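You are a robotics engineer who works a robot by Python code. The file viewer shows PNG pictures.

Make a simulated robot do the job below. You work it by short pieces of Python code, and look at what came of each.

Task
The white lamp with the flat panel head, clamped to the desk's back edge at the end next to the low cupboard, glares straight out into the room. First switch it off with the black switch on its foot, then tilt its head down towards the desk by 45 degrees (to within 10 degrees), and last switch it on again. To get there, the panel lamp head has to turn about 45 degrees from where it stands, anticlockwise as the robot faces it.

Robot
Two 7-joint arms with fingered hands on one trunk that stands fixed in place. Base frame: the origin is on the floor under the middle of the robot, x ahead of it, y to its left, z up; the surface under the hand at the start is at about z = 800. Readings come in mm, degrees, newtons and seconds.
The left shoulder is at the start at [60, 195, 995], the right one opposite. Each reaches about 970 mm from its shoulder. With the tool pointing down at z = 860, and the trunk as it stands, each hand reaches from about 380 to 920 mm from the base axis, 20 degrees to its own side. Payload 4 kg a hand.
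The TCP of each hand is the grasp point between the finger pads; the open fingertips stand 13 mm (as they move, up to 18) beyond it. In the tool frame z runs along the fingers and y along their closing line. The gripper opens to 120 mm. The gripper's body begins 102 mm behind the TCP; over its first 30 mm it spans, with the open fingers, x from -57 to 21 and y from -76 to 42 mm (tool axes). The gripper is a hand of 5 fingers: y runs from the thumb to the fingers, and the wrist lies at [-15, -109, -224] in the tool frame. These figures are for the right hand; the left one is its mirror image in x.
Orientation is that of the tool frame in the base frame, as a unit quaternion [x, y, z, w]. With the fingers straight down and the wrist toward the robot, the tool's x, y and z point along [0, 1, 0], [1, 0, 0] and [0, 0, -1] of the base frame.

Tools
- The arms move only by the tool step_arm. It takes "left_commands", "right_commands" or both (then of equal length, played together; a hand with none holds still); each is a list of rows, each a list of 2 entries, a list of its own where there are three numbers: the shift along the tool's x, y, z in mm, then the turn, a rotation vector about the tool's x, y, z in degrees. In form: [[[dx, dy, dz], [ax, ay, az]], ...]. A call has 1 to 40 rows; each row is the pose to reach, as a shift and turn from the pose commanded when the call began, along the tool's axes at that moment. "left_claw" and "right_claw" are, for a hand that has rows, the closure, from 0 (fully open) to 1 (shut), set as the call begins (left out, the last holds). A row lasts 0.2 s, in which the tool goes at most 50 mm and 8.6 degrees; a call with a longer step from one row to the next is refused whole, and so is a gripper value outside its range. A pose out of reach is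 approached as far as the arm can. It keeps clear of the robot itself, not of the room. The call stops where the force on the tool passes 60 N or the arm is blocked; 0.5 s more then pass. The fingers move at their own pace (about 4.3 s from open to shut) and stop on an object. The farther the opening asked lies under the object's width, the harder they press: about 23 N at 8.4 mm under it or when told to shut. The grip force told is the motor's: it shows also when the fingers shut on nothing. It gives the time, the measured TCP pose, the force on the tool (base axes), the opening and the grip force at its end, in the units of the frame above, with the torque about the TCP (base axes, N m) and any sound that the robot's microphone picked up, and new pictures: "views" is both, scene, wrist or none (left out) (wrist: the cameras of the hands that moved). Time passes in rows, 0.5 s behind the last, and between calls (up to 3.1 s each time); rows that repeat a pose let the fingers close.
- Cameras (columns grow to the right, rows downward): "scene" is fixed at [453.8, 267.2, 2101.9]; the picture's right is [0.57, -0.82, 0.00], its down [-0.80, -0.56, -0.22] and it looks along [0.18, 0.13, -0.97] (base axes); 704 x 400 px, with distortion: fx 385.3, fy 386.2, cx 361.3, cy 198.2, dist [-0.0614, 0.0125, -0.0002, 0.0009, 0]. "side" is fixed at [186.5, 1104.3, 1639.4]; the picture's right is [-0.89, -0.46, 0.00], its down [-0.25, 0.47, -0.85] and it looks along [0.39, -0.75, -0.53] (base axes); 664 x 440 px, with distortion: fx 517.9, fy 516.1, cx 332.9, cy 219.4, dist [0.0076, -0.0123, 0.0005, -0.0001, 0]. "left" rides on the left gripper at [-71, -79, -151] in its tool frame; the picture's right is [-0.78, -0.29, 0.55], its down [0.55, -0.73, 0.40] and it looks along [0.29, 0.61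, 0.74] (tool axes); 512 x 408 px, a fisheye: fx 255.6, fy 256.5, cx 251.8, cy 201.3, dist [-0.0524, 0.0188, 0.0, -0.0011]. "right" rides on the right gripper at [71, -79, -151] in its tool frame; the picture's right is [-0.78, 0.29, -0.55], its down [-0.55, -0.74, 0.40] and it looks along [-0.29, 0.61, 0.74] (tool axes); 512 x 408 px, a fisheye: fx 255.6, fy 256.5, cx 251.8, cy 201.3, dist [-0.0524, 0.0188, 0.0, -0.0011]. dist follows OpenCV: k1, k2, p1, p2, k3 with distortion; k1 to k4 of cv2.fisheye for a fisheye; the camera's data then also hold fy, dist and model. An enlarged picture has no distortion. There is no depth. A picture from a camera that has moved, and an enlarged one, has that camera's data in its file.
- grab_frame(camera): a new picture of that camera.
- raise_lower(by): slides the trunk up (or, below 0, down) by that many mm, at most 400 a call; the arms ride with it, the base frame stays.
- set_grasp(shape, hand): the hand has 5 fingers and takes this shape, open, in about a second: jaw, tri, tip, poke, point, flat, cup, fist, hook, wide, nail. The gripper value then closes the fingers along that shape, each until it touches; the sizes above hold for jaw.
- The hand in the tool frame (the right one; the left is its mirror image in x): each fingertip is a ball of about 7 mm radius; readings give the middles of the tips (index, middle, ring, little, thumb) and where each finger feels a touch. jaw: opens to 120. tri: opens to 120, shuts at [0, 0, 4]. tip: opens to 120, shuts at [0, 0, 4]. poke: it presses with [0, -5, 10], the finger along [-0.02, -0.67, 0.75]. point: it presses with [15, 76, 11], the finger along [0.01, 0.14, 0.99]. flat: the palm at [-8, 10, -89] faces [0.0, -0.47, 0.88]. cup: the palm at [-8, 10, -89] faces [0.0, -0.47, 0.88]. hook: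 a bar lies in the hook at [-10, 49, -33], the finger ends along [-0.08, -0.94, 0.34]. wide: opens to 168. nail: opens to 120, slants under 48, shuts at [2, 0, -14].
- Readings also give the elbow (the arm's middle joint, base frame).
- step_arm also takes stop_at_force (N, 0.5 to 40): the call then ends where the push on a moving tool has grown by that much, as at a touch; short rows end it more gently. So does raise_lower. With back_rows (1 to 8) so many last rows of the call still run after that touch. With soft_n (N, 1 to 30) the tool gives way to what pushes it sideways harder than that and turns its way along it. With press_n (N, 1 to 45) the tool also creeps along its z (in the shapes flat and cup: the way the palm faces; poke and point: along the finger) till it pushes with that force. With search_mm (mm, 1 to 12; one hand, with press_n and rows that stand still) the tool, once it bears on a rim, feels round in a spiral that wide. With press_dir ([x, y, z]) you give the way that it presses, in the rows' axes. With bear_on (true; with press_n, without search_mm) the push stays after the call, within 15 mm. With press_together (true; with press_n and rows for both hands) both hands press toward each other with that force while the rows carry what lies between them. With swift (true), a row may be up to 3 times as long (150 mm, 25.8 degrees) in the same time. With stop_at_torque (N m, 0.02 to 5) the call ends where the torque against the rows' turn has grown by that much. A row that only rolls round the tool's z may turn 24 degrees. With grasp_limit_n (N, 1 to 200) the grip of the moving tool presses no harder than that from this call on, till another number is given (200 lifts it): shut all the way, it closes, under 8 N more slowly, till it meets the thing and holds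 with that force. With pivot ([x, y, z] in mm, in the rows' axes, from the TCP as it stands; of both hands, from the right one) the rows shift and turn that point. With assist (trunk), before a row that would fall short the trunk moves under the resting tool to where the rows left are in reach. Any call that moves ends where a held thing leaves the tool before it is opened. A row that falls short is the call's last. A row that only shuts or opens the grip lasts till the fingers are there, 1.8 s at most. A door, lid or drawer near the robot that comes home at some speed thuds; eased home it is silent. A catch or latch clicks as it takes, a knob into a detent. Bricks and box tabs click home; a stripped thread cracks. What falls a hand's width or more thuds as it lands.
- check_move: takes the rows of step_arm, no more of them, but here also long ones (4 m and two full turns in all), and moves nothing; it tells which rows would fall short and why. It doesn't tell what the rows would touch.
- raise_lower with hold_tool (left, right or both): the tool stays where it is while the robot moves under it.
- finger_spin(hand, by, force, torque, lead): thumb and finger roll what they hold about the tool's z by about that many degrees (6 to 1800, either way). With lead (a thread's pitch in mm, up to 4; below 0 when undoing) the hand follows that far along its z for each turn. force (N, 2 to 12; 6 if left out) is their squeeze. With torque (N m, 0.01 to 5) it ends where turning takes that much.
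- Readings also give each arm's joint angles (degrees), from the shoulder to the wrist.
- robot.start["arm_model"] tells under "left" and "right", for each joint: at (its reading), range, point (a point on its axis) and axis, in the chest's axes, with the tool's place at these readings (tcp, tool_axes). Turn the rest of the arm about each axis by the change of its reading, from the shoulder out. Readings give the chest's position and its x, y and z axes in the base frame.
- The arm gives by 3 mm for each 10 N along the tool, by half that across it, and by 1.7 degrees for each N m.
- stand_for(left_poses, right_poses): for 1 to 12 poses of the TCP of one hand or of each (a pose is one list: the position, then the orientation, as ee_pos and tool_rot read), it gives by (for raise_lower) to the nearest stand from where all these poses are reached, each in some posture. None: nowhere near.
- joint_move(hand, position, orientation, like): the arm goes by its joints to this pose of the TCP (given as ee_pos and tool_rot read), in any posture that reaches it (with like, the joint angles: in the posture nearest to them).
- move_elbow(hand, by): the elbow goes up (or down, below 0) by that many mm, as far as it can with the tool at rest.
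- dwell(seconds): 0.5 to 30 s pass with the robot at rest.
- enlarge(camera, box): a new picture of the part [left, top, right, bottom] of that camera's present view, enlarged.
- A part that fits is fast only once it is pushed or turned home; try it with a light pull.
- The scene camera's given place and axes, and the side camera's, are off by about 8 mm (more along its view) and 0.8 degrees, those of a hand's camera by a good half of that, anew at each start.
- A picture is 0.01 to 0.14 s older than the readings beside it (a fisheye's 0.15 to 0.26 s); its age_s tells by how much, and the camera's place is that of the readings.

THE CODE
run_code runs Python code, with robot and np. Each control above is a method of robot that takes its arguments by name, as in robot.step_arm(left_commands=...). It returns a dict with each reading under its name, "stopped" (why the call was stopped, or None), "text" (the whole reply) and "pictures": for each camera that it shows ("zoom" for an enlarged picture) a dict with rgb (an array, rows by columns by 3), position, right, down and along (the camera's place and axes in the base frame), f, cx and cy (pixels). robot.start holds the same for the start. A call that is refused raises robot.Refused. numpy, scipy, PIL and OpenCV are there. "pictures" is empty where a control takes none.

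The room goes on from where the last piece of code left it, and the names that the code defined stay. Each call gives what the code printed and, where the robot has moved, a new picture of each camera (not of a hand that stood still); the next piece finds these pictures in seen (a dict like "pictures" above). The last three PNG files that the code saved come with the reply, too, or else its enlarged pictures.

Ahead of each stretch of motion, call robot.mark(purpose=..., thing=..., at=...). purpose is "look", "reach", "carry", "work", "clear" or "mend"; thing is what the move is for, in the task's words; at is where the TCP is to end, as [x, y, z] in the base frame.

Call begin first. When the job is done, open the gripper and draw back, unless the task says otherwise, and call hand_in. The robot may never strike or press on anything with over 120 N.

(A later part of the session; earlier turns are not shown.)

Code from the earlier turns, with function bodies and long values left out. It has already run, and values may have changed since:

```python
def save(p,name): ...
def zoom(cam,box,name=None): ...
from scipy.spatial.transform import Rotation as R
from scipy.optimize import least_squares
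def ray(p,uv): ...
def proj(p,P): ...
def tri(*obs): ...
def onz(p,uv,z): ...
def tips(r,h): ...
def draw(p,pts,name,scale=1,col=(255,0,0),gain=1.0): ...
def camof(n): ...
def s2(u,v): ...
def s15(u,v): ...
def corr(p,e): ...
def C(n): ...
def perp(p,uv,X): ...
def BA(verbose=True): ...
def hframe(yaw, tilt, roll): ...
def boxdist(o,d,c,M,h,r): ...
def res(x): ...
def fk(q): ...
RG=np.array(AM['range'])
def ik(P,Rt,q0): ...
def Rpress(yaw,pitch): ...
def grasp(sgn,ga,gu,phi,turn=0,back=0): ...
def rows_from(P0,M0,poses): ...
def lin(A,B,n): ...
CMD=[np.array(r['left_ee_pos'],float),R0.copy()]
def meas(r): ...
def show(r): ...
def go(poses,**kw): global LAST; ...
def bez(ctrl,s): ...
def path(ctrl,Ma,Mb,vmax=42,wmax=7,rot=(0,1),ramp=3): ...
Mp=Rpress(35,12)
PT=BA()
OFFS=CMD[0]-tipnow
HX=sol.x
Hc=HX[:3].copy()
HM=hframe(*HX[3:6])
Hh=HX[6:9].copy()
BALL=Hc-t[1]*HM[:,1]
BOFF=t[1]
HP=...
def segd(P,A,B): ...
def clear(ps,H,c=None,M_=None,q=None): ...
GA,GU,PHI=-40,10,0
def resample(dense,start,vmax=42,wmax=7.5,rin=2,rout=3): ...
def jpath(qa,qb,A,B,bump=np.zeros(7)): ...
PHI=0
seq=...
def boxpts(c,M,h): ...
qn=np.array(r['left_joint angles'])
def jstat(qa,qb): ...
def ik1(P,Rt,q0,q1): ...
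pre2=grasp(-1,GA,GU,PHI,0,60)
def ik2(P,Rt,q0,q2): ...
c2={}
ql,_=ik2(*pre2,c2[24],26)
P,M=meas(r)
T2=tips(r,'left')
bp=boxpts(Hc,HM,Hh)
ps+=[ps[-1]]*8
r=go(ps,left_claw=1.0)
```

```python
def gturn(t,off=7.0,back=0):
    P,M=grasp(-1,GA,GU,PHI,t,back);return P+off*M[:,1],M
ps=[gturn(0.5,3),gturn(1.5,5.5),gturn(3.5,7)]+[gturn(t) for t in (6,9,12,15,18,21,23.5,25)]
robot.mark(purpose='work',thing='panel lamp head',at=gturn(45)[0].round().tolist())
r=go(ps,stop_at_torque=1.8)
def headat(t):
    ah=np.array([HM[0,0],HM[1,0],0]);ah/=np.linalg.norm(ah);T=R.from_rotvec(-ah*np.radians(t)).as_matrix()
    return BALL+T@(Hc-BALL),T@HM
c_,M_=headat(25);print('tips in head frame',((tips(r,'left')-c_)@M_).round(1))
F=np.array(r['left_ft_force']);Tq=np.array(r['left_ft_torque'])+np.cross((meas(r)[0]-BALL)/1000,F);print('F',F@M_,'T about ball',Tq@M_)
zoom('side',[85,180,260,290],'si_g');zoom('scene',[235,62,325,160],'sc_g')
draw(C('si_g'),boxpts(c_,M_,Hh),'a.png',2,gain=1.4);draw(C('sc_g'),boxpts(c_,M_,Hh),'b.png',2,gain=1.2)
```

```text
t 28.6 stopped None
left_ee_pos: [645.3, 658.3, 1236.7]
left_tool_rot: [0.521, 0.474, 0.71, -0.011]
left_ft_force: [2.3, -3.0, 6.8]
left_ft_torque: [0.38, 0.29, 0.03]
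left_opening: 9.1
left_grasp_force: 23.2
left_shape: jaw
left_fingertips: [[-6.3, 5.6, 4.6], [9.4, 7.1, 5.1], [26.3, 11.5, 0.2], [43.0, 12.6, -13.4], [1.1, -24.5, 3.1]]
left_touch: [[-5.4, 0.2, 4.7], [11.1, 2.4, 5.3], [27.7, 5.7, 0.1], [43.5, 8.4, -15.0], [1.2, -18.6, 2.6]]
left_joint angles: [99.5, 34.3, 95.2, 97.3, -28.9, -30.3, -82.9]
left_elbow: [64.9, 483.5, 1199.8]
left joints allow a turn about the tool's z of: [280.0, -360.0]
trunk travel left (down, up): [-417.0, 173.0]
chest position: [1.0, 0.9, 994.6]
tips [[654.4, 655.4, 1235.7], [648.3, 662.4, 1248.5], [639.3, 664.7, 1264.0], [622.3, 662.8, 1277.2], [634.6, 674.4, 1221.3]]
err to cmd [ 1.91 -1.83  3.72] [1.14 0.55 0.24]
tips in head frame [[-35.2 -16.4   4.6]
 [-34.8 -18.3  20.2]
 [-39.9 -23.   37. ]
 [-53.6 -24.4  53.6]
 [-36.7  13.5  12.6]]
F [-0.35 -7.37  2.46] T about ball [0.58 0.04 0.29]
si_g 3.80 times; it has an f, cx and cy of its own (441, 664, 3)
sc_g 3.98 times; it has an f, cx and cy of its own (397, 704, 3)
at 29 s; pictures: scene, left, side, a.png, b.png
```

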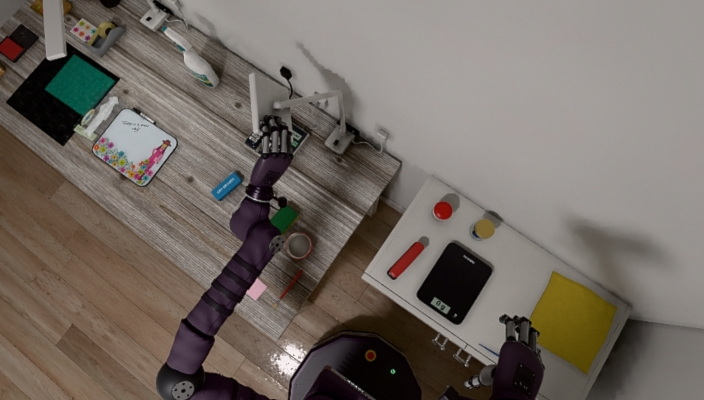

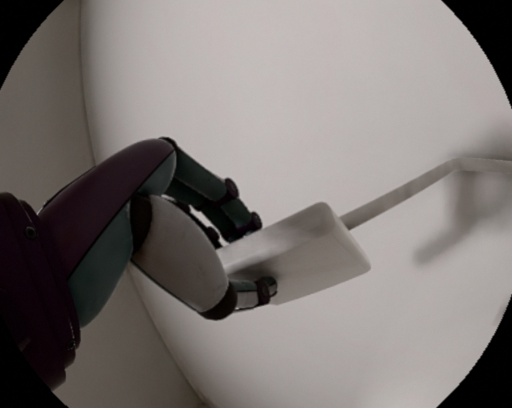

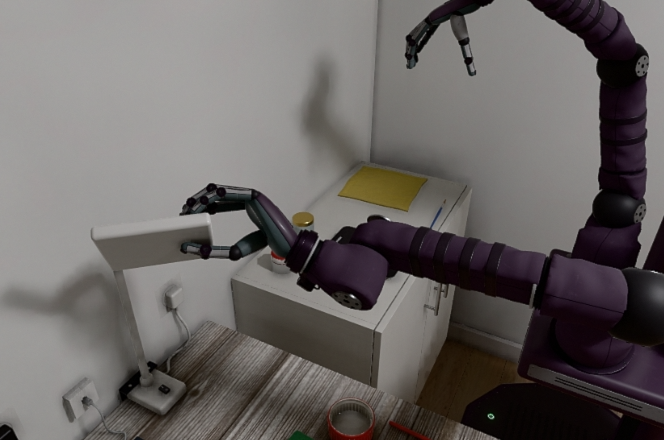

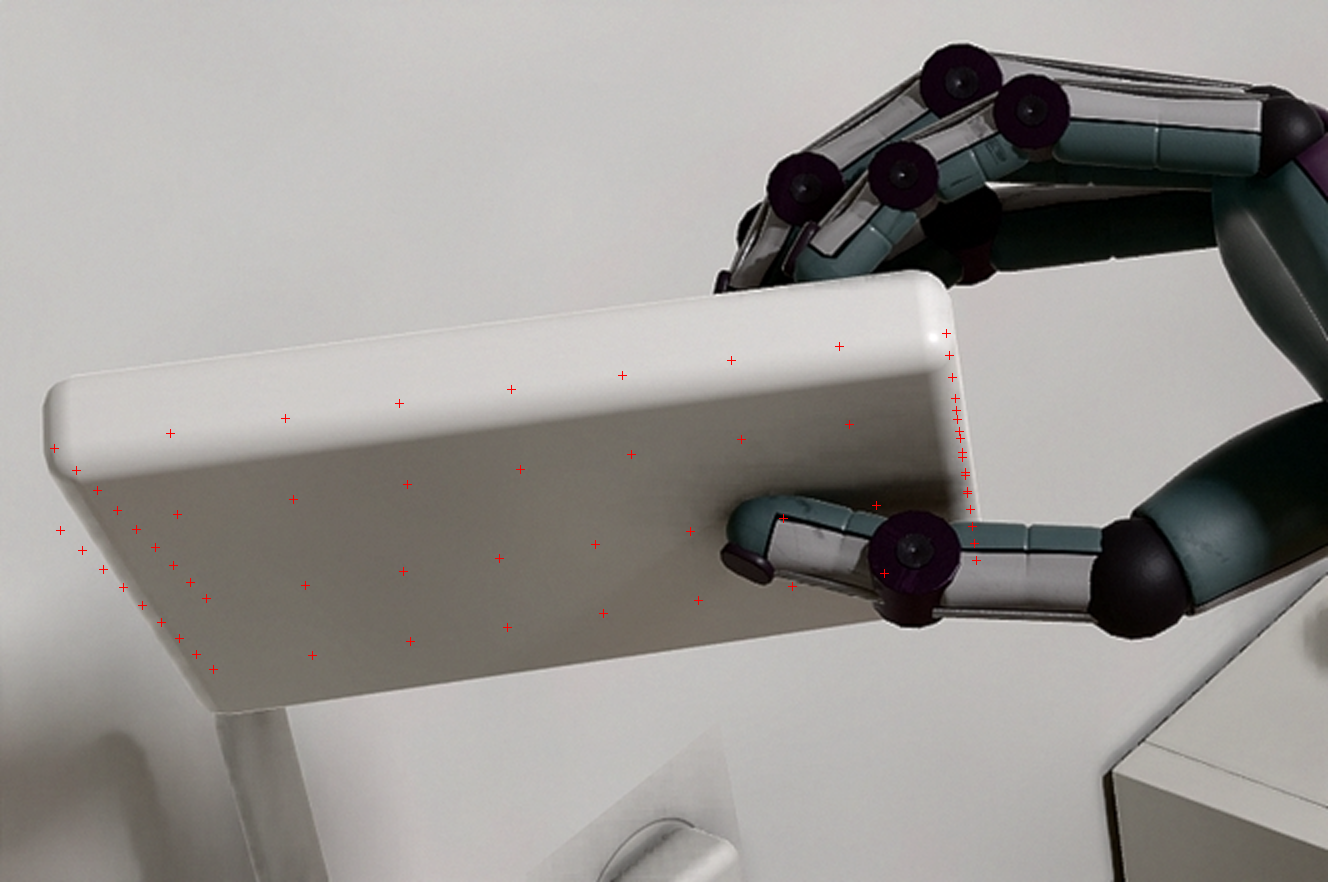

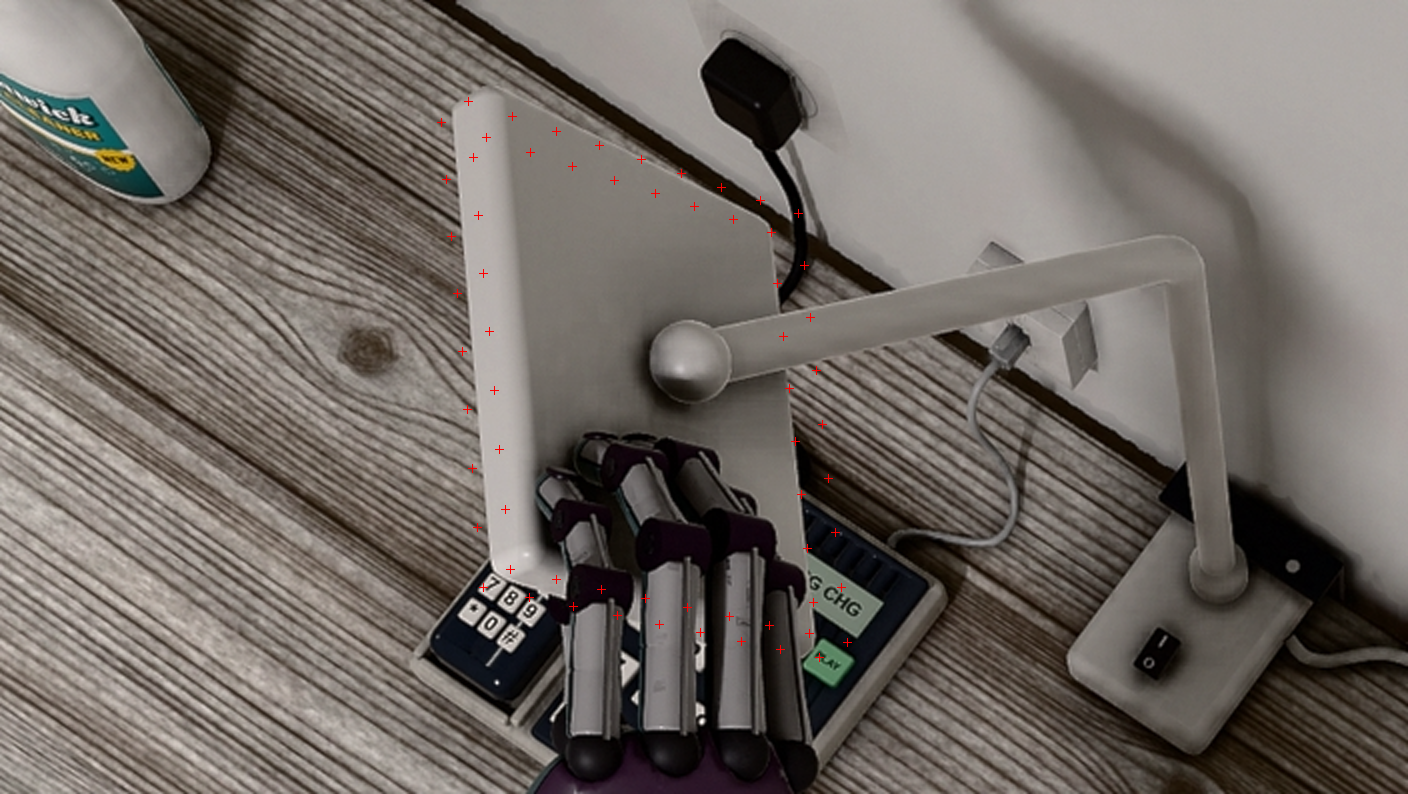

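```python
def fithead(obs,t0,free=False):
    rs=[ray(C(n),uv) for n,uv in obs]
    def rr(x):
        M=hframe(*x[:3]);c=BALL+BOFF*M[:,1]+(x[3:6] if free else 0)
        return [boxdist(o,d,c,M,Hh,HX[9]) for o,d in rs]
    s=least_squares(rr,[HX[3],HX[4]+t0,0.1]+([.1,.1,.1] if free else []))
    print('yaw,tilt,roll',s.x,'turned',s.x[1]-HX[4],'rms',s.fun.std());return s.x
obs=[('si_g',s2(*p)) for p in [(70,377),(300,346),(600,308),(915,269),(948,288),(965,400),(43,420),(50,468),(130,590),(215,713),(500,673),(800,630)]]
obs+=[('sc_g',s2(*p)) for p in [(453,112),(468,300),(488,550),(490,86),(620,148),(765,218),(777,300),(793,460)]]
fithead(obs,17);fithead(obs,17,True)
print(robot.check_move(left_commands=rows_from(*CMD,[gturn(t) for t in np.arange(28,62,3)]))['text'])
```

```text
yaw,tilt,roll [42.75 32.01 -0.18] turned 14.391900431485752 rms 0.4322699981893671
yaw,tilt,roll [42.79 32.1  -0.13 -0.03  0.04  0.37] turned 14.484163417671311 rms 0.3970879862810502
every row is in reach
left fingertips at the last pose, as now bent (base frame): [[655.0, 655.0, 1227.0], [645.0, 666.0, 1232.0], [630.0, 674.0, 1239.0], [609.0, 676.0, 1243.0], [645.0, 663.0, 1200.0]]
at 29 s; pictures: scene, side
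```

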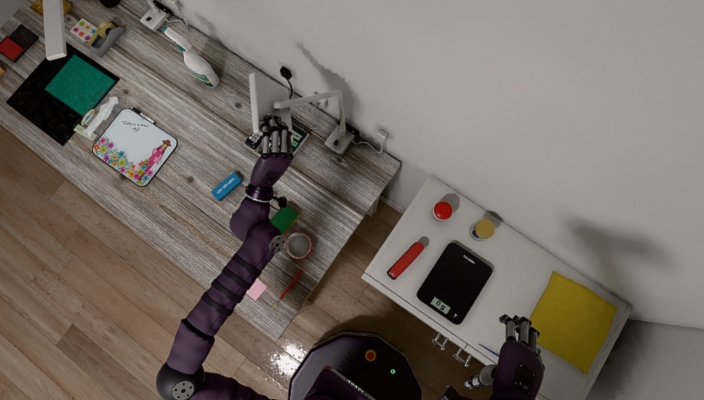

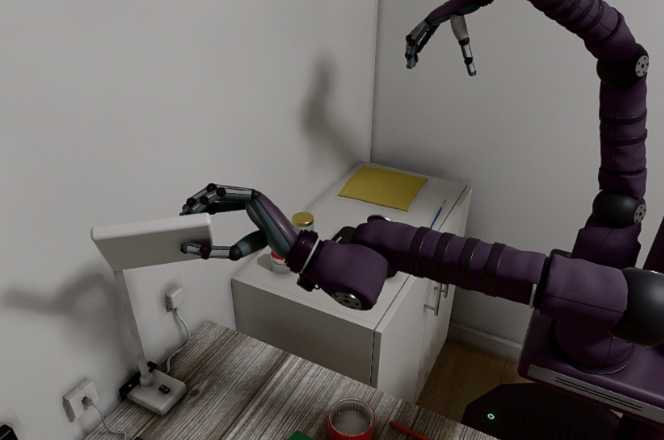

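```python
ps=[gturn(26.5,7.7),gturn(29,8.4)]+[gturn(t,9) for t in (32,35,38,41,44,47,50,52.5,54.5,56)]
robot.mark(purpose='work',thing='panel lamp head',at=ps[-1][0].round().tolist())
r=go(ps,stop_at_torque=0.6)
c_,M_=headat(45);print('tips in head frame',((tips(r,'left')-c_)@M_).round(1))
F=np.array(r['left_ft_force']);Tq=np.array(r['left_ft_torque'])+np.cross((meas(r)[0]-BALL)/1000,F);print('F',F@M_,'T about ball',Tq@M_)
zoom('side',[85,180,260,290],'si_g');zoom('scene',[235,62,325,160],'sc_g')
draw(C('si_g'),boxpts(c_,M_,Hh),'a.png',2,gain=1.4);draw(C('sc_g'),boxpts(c_,M_,Hh),'b.png',2,gain=1.2)
```

```text
t 31.4 stopped None
left_ee_pos: [645.4, 657.7, 1231.2]
left_tool_rot: [0.376, 0.598, 0.684, 0.18]
left_ft_force: [-1.0, 0.1, 6.4]
left_ft_torque: [0.32, 0.38, 0.0]
left_opening: 10.7
left_grasp_force: 22.4
left_shape: jaw
left_fingertips: [[-6.1, 4.8, 4.8], [10.9, 6.7, 4.7], [28.9, 10.9, 0.9], [42.1, 12.1, -13.8], [-0.2, -23.9, 3.2]]
left_touch: [[-5.5, -0.3, 4.5], [10.4, 3.1, 4.7], [29.0, 5.2, 0.9], [43.4, 7.6, -13.8], [-1.1, -19.4, 3.4]]
left_joint angles: [92.4, 46.0, 98.2, 99.3, -21.3, -49.3, -79.5]
left_elbow: [86.2, 514.9, 1143.2]
left joints allow a turn about the tool's z of: [320.0, -340.0]
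trunk travel left (down, up): [-417.0, 173.0]
chest position: [0.8, 1.3, 994.9]
tips [[653.9, 655.7, 1234.0], [643.1, 667.0, 1240.9], [629.4, 676.1, 1250.3], [610.3, 674.9, 1255.3], [643.0, 665.0, 1208.3]]
err to cmd [-0.95  0.76  4.91] [0.77 0.69 0.1 ]
tips in head frame [[-35.4 -16.4   5.6]
 [-35.5 -15.3  22.7]
 [-39.3 -16.4  41.1]
 [-54.1 -15.3  54.3]
 [-37.   12.9   6.4]]
F [-0.66 -5.34  3.61] T about ball [0.59 0.17 0.27]
si_g 3.80 times; it has an f, cx and cy of its own (441, 664, 3)
sc_g 3.98 times; it has an f, cx and cy of its own (397, 704, 3)
at 31 s; pictures: scene, left, side, a.png, b.png
```

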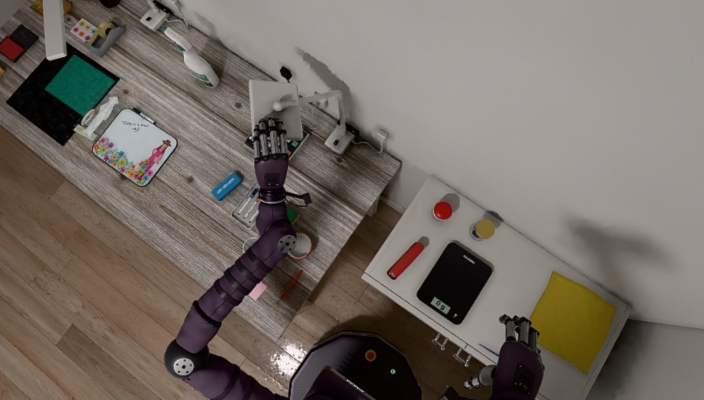

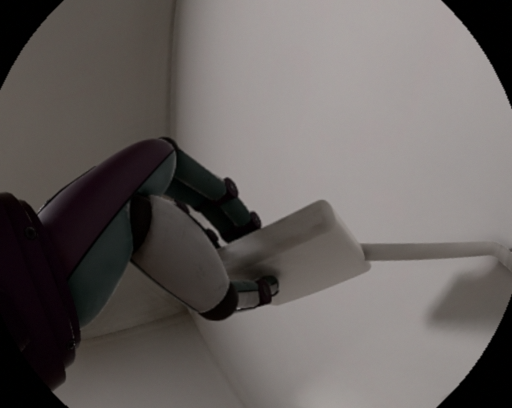

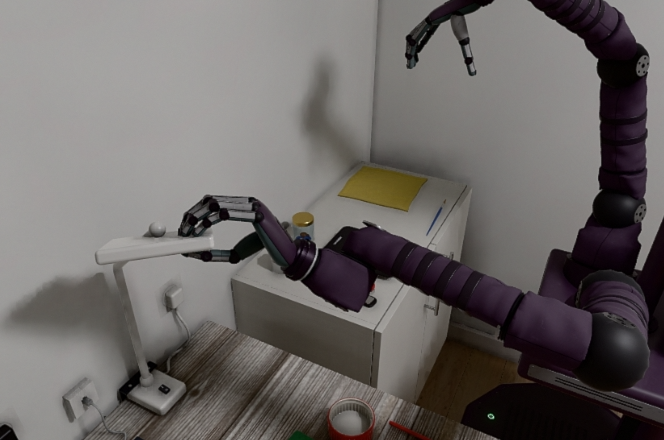

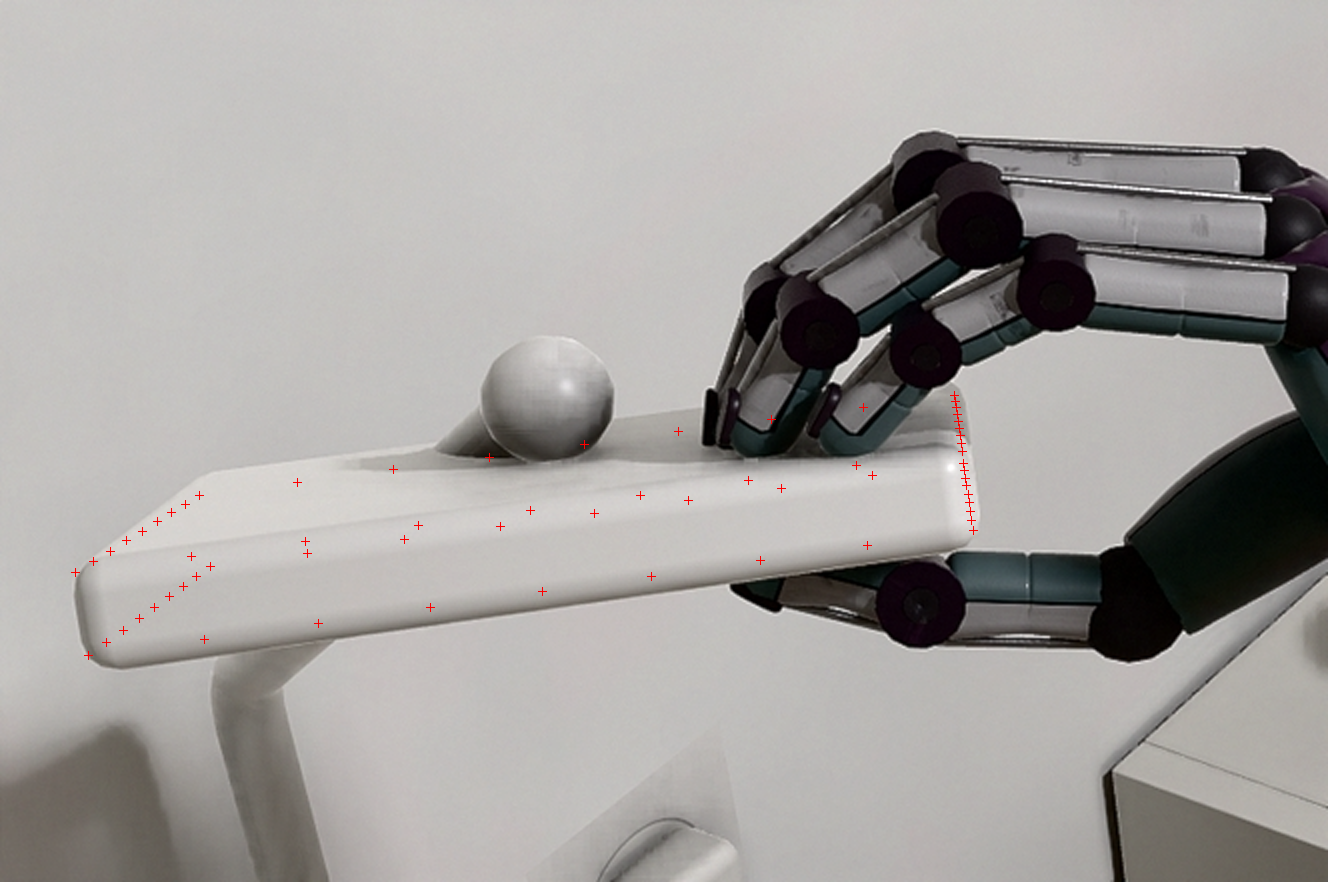

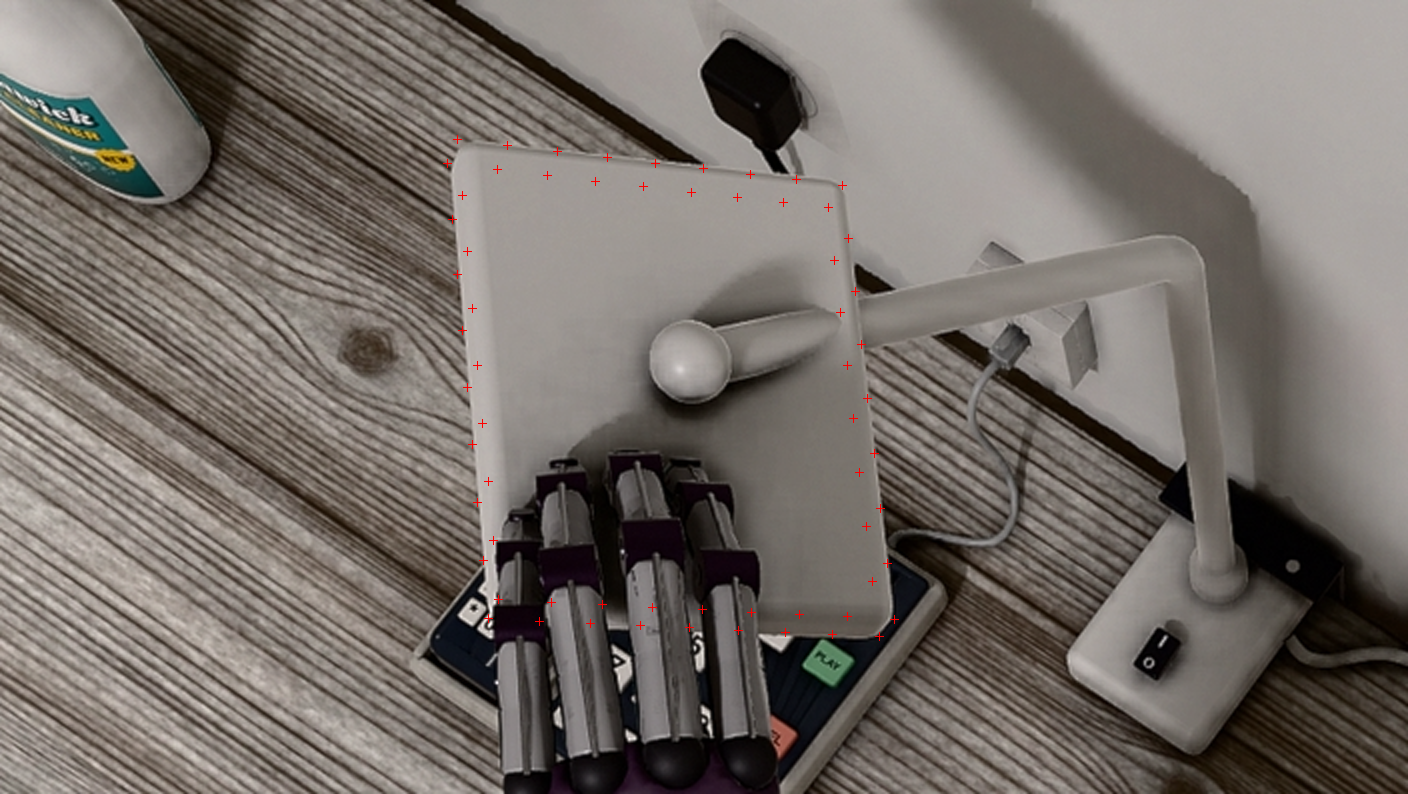

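```python
obs=[('si_g',s2(*p)) for p in [(215,472),(400,449),(650,415),(955,384),(970,440),(980,515),(450,624),(700,588),(170,663),(120,669),(76,600),(140,524)]]
obs+=[('sc_g',s2(*p)) for p in [(452,175),(463,320),(480,500),(480,143),(650,162),(830,181),(850,240),(872,420),(892,600),(850,638)]]
x=fithead(obs,46);fithead(obs,46,True)
I2,e=tri((C('si_sw_off'),(326,182.5)),(C('sc_sw_off'),(334,182.5)));O2,e2=tri((C('si_sw_off'),(378.5,217)),(C('sc_sw_off'),(310,220.5)));print(I2,e,O2,e2)
rel=[gturn(55,9),gturn(53.5,8),gturn(52,6),gturn(51,4),gturn(50,2,2),gturn(50,1,8),gturn(50,0,20),gturn(50,0,38),gturn(50,0,58),gturn(50,0,76),gturn(50,0,88)]
hov2=np.array([816.3,630.1,812])+OFFS
st=rel[-1]
back=path([st[0],st[0]+[-30,-50,-130],hov2+[-50,-35,130],hov2],st[1],Mp,rot=(0,.85),ramp=2)
c_,M_=headat(x[1]-HX[4])
q=np.array(r['left_joint angles'])
for P,M in rel: q,_=ik(P,M,q)
print(q.round());clear(back,HP,c_,M_,q)
print(robot.check_move(left_commands=rows_from(*CMD,rel+back+[(hov2-[0,0,35],Mp)]))['text'])
```

```text
yaw,tilt,roll [42.49 64.77  0.07] turned 47.15063399159507 rms 0.7304638818098468
yaw,tilt,roll [42.43 64.83 -0.13 -0.41 -0.13  0.09] turned 47.21191113551397 rms 0.6971030908827788
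[815.17 630.06 785.15] [0.04975941318517467, 0.04975941318504195] [804.24 629.88 782.46] [0.051510548173245595, 0.05151054817318616]
[113.  29. 104. 117. -17. -60. -68.]
[ 577.  596. 1207.] head 77 arm 135 minz 1111 [113.  28. 104. 119. -15. -61. -68.][  31.  453. 1234.]
[ 575.  588. 1182.] head 65 arm 133 minz 1097 [114.  27. 104. 121. -10. -61. -68.][  33.  448. 1240.]
[ 578.  580. 1149.] head 50 arm 131 minz 1084 [113.  25. 103. 122.  -2. -60. -68.][  40.  439. 1249.]
[ 584.  575. 1121.] head 40 arm 132 minz 1076 [110.  23. 101. 121.   5. -57. -68.][  51.  432. 1257.]
[ 593.  571. 1094.] head 40 arm 133 minz 1071 [106.  21.  97. 119.  13. -54. -69.][  64.  426. 1262.]
[ 603.  569. 1069.] head 60 arm 134 minz 1067 [100.  20.  91. 115.  21. -49. -72.][  77.  425. 1262.]
[ 615.  568. 1044.] head 73 arm 137 minz 1064 [ 93.  21.  85. 111.  30. -45. -77.][  92.  429. 1258.]
[ 627.  568. 1019.] head 92 arm 140 minz 1060 [ 86.  23.  78. 105.  39. -42. -84.][ 108.  436. 1249.]
[641. 569. 994.] head 119 arm 146 minz 1035 [ 79.  26.  72.  99.  50. -39. -94.][ 126.  445. 1236.]
[656. 570. 968.] head 138 arm 137 minz 1002 [  74.   30.   68.   92.   61.  -37. -105.][ 146.  457. 1216.]
[673. 573. 939.] head 158 arm 117 minz 966 [  70.   36.   65.   84.   71.  -38. -117.][ 169.  471. 1188.]
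[692. 578. 906.] head 168 arm 96 minz 926 [  66.   43.   64.   74.   79.  -41. -128.][ 196.  482. 1151.]
[712. 584. 872.] head 169 arm 75 minz 885 [  62.   50.   63.   65.   84.  -43. -137.][ 225.  485. 1114.]
[730. 591. 837.] head 179 arm 56 minz 849 [  58.   56.   61.   58.   85.  -42. -140.][ 247.  482. 1084.]
[741. 597. 813.] head 194 arm 46 minz 825 [  57.   59.   60.   54.   84.  -41. -141.][ 260.  479. 1066.]
[746. 600. 801.] head 203 arm 41 minz 813 [  56.   61.   59.   52.   84.  -40. -142.][ 266.  476. 1057.]
every row is in reach
left fingertips at the last pose, as now bent (base frame): [[754.0, 598.0, 763.0], [746.0, 613.0, 762.0], [738.0, 630.0, 767.0], [729.0, 639.0, 782.0], [727.0, 587.0, 758.0]]
at 31 s; pictures: scene, side
```

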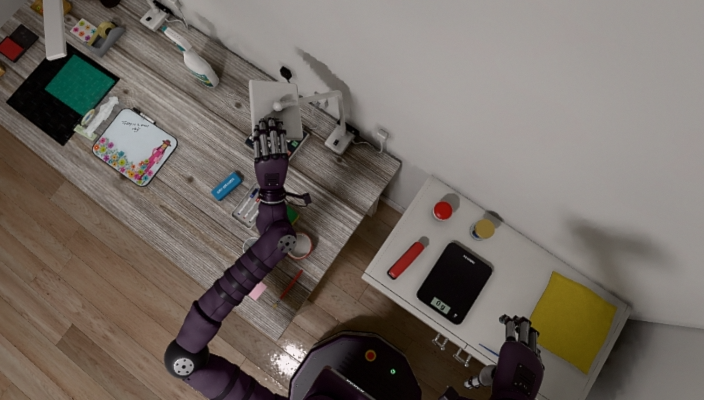

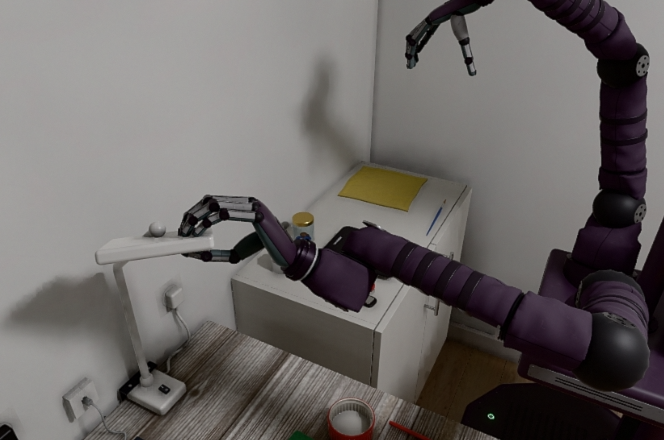

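```python
rel=[gturn(56,8),gturn(56,6.5),gturn(56,5),gturn(56,3.5),gturn(56,2,2),gturn(56,1,8),gturn(56,0,20),gturn(56,0,38),gturn(56,0,58),gturn(56,0,77),gturn(56,0,90)]
robot.mark(purpose='clear',thing='panel lamp head',at=rel[-1][0].round().tolist())
r=go(rel,left_claw=0.35)
if r['stopped'] is None:
    robot.mark(purpose='reach',thing='black switch on the lamp foot',at=hov2.round().tolist())
    r=robot.set_grasp(shape='point',hand='left');show(r)
zoom('side',[85,180,260,290],'si_g');zoom('scene',[235,62,325,160],'sc_g')
draw(C('si_g'),boxpts(c_,M_,Hh),'a.png',2,gain=1.4);draw(C('sc_g'),boxpts(c_,M_,Hh),'b.png',2,gain=1.2)
```

```text
t 34.0 stopped None
left_ee_pos: [580.9, 597.3, 1217.0]
left_tool_rot: [0.37, 0.603, 0.682, 0.186]
left_ft_force: [0.0, 0.1, 0.0]
left_ft_torque: [-0.01, 0.01, 0.0]
left_opening: 78.2
left_grasp_force: 0.0
left_shape: jaw
left_fingertips: [[-6.2, 45.3, 5.0], [10.9, 46.0, 4.3], [27.3, 47.4, -1.2], [42.2, 49.7, -15.5], [-0.3, -47.1, 3.8]]
left_joint angles: [107.3, 43.4, 109.0, 118.1, -15.2, -58.9, -80.5]
left_elbow: [26.1, 502.5, 1163.0]
left joints allow a turn about the tool's z of: [60.0, -130.0]
trunk travel left (down, up): [-417.0, 173.0]
chest position: [1.1, 1.1, 994.8]
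tips [[597.3, 587.2, 1258.7], [585.7, 598.5, 1264.2], [571.2, 605.9, 1270.2], [551.4, 606.1, 1276.5], [574.8, 609.3, 1171.7]]
err to cmd [ 2.1  -0.13 -0.57] [-0.14  0.    0.22]
t 35.6 stopped None
left_ee_pos: [580.9, 597.5, 1216.9]
left_tool_rot: [0.37, 0.603, 0.682, 0.186]
left_ft_force: [-0.8, 0.1, 0.2]
left_ft_torque: [-0.05, 0.0, -0.02]
left_opening: 0.0
left_grasp_force: 0.2
left_shape: point
left_fingertips: [[-14.9, 81.0, 1.4], [8.8, -10.7, -65.8], [23.8, -14.1, -69.8], [37.4, -12.6, -72.4], [-20.5, 48.7, -31.4]]
left_joint angles: [107.3, 43.3, 109.0, 118.1, -15.1, -59.0, -80.5]
left_elbow: [26.1, 502.5, 1163.0]
trunk travel left (down, up): [-417.0, 173.0]
chest position: [1.1, 1.2, 994.8]
tips [[607.3, 571.5, 1290.5], [525.1, 560.8, 1209.1], [511.7, 569.2, 1210.1], [501.1, 576.7, 1215.3], [580.9, 551.7, 1257.9]]
si_g 3.80 times; it has an f, cx and cy of its own (441, 664, 3)
sc_g 3.98 times; it has an f, cx and cy of its own (397, 704, 3)
at 36 s; pictures: scene, left, side, a.png, b.png
```

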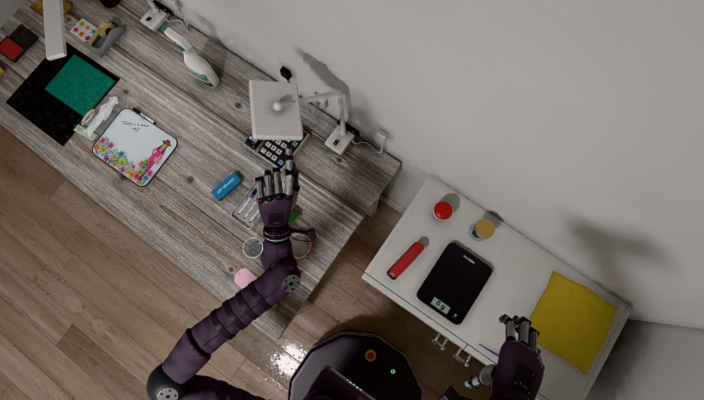

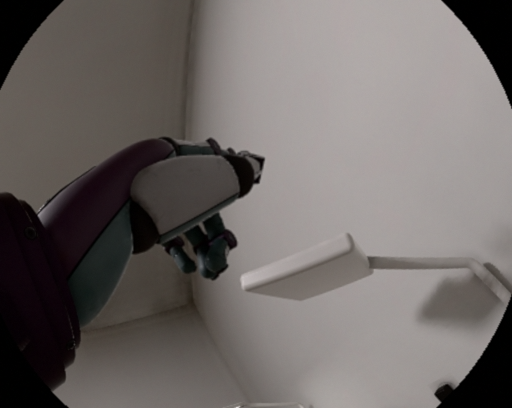

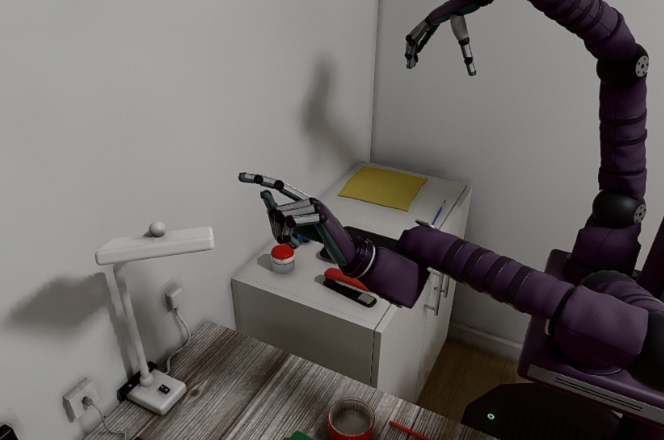

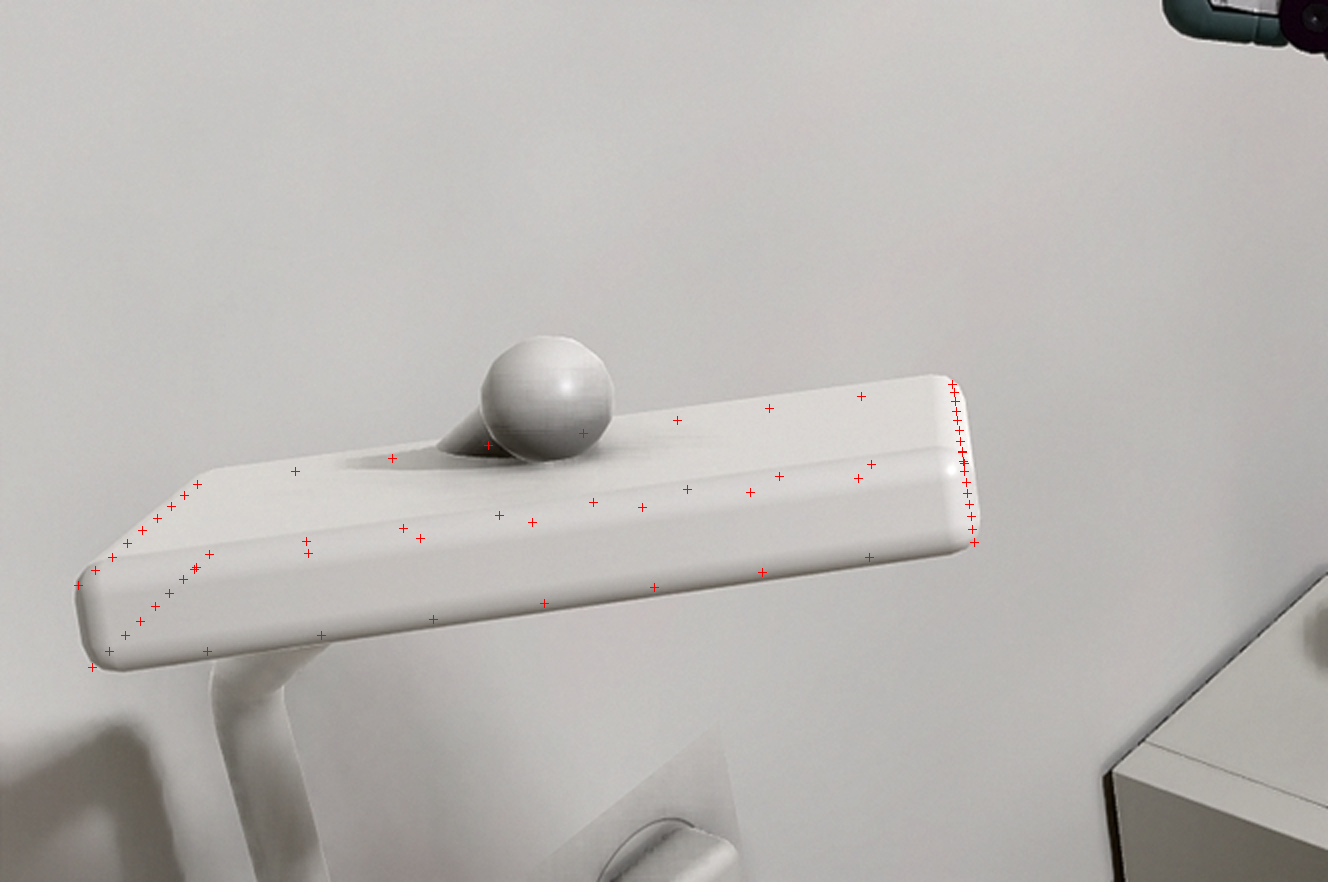

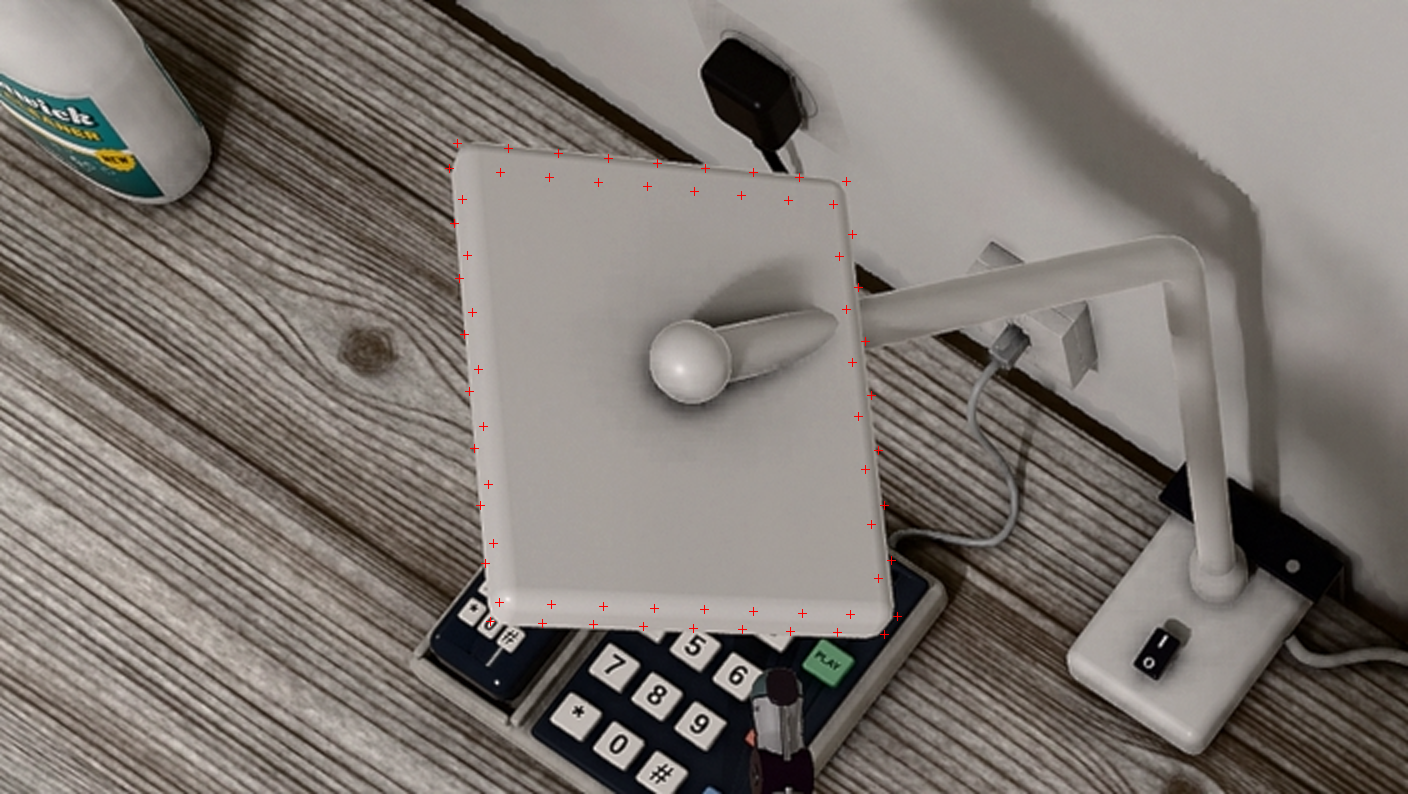

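```python
obs=[('si_g',s2(*p)) for p in [(215,469),(400,445),(650,412),(935,375),(962,390),(980,520),(955,554),(700,590),(450,627),(170,666),(120,672),(76,600),(140,522)]]
obs+=[('sc_g',s2(*p)) for p in [(452,175),(463,320),(480,500),(480,143),(650,162),(830,181),(851,240),(873,420),(893,600),(850,638),(600,629),(510,626)]]
x=fithead(obs,46);c_,M_=headat(x[1]-HX[4])
hov2=np.array([815.3,630.1,812])+OFFS
back=path([CMD[0],CMD[0]+[-55,-85,-120],hov2+[-50,-35,130],hov2],CMD[1],Mp,rot=(0,.85),ramp=3)
clear(back,HP,c_,M_,np.array(r['left_joint angles']))
ck=robot.check_move(left_commands=rows_from(*CMD,back+[(hov2-[0,0,35],Mp)]))['text'];print(ck)
if 'every row' in ck and abs(x[1]-HX[4]-45)<5:
    robot.mark(purpose='reach',thing='black switch on the lamp foot',at=hov2.round().tolist())
    r=go(back)
    T3=tips(r,'left');pts=[T3[0],T3[4],O2,I2,PT['screw']]
    zoom('side',[135,348,195,402],'si_q');zoom('left',[225,130,335,260],'l_q')
    draw(C('si_q'),pts,'a.png',2,gain=1.6);draw(C('l_q'),pts,'b.png',2,gain=1.3)
```

```text
yaw,tilt,roll [42.53 65.39  0.01] turned 47.77446219420027 rms 0.7730699297932611
[ 576.  592. 1210.] head 83 arm 140 minz 1113 [108.  43. 109. 119. -14. -60. -80.][  22.  501. 1167.]
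[ 571.  582. 1193.] head 79 arm 142 minz 1107 [110.  41. 110. 122. -10. -61. -80.][  18.  497. 1174.]
[ 568.  570. 1167.] head 71 arm 145 minz 1096 [111.  40. 110. 124.  -4. -62. -80.][  18.  490. 1184.]
[ 571.  561. 1138.] head 63 arm 146 minz 1086 [110.  37. 110. 125.   4. -62. -81.][  23.  483. 1196.]
[ 577.  555. 1110.] head 55 arm 148 minz 1080 [109.  35. 108. 123.  12. -60. -81.][  33.  476. 1207.]
[ 586.  553. 1085.] head 57 arm 149 minz 1075 [106.  32. 105. 120.  20. -57. -82.][  47.  469. 1217.]
[ 598.  552. 1059.] head 74 arm 150 minz 1071 [102.  30. 100. 116.  28. -54. -84.][  63.  464. 1223.]
[ 611.  552. 1034.] head 86 arm 151 minz 1067 [ 96.  29.  94. 111.  36. -50. -87.][  80.  463. 1224.]
[ 625.  554. 1008.] head 105 arm 153 minz 1053 [ 89.  30.  88. 105.  45. -47. -93.][ 100.  466. 1218.]
[641. 558. 982.] head 134 arm 157 minz 1020 [  83.   33.   81.   98.   54.  -44. -102.][ 122.  474. 1203.]
[659. 562. 953.] head 150 arm 135 minz 984 [  77.   38.   76.   90.   63.  -44. -112.][ 146.  483. 1180.]
[679. 569. 921.] head 171 arm 112 minz 945 [  71.   44.   73.   81.   71.  -45. -123.][ 175.  492. 1149.]
[700. 577. 888.] head 177 arm 89 minz 904 [  66.   50.   71.   71.   77.  -46. -132.][ 205.  495. 1114.]
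[720. 586. 854.] head 172 arm 67 minz 866 [  62.   56.   69.   61.   79.  -47. -139.][ 233.  491. 1082.]
[733. 593. 828.] head 185 arm 53 minz 840 [  60.   60.   67.   57.   79.  -45. -140.][ 248.  487. 1064.]
[741. 598. 810.] head 197 arm 45 minz 822 [  58.   62.   66.   54.   79.  -43. -142.][ 258.  483. 1051.]
[745. 600. 801.] head 203 arm 42 minz 813 [  57.   63.   65.   52.   79.  -42. -142.][ 262.  481. 1046.]
every row is in reach
left fingertips at the last pose, as now bent (base frame): [[818.0, 633.0, 780.0], [720.0, 593.0, 828.0], [708.0, 603.0, 831.0], [701.0, 614.0, 834.0], [790.0, 607.0, 806.0]]
t 40.2 stopped None
left_ee_pos: [744.8, 599.9, 801.2]
left_tool_rot: [0.458, 0.883, 0.093, 0.048]
left_ft_force: [0.3, -0.7, 0.8]
left_ft_torque: [-0.02, 0.01, -0.01]
left_opening: 0.0
left_grasp_force: 0.1
left_shape: point
left_fingertips: [[-14.9, 74.9, 3.9], [9.6, -10.8, -68.6], [24.0, -13.1, -74.8], [37.2, -11.9, -79.1], [-20.3, 46.2, -30.4]]
left_joint angles: [58.8, 65.2, 71.7, 52.9, 73.3, -45.3, -142.6]
left_elbow: [258.9, 483.8, 1035.6]
left joints allow a turn about the tool's z of: [10.0, -60.0]
trunk travel left (down, up): [-417.0, 173.0]
chest position: [2.1, 1.0, 995.4]
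tips [[813.9, 630.4, 813.0], [719.0, 593.4, 866.1], [707.8, 603.1, 871.6], [700.4, 614.1, 876.1], [788.3, 605.7, 840.5]]
err to cmd [-0.11 -0.09  0.44] [0.03 0.   0.17]
si_q 8.15 times; it has an f, cx and cy of its own (441, 664, 3)
l_q 3.69 times; it has an f, cx and cy of its own (512, 512, 3)
at 40 s; pictures: scene, left, side, a.png, b.png
```

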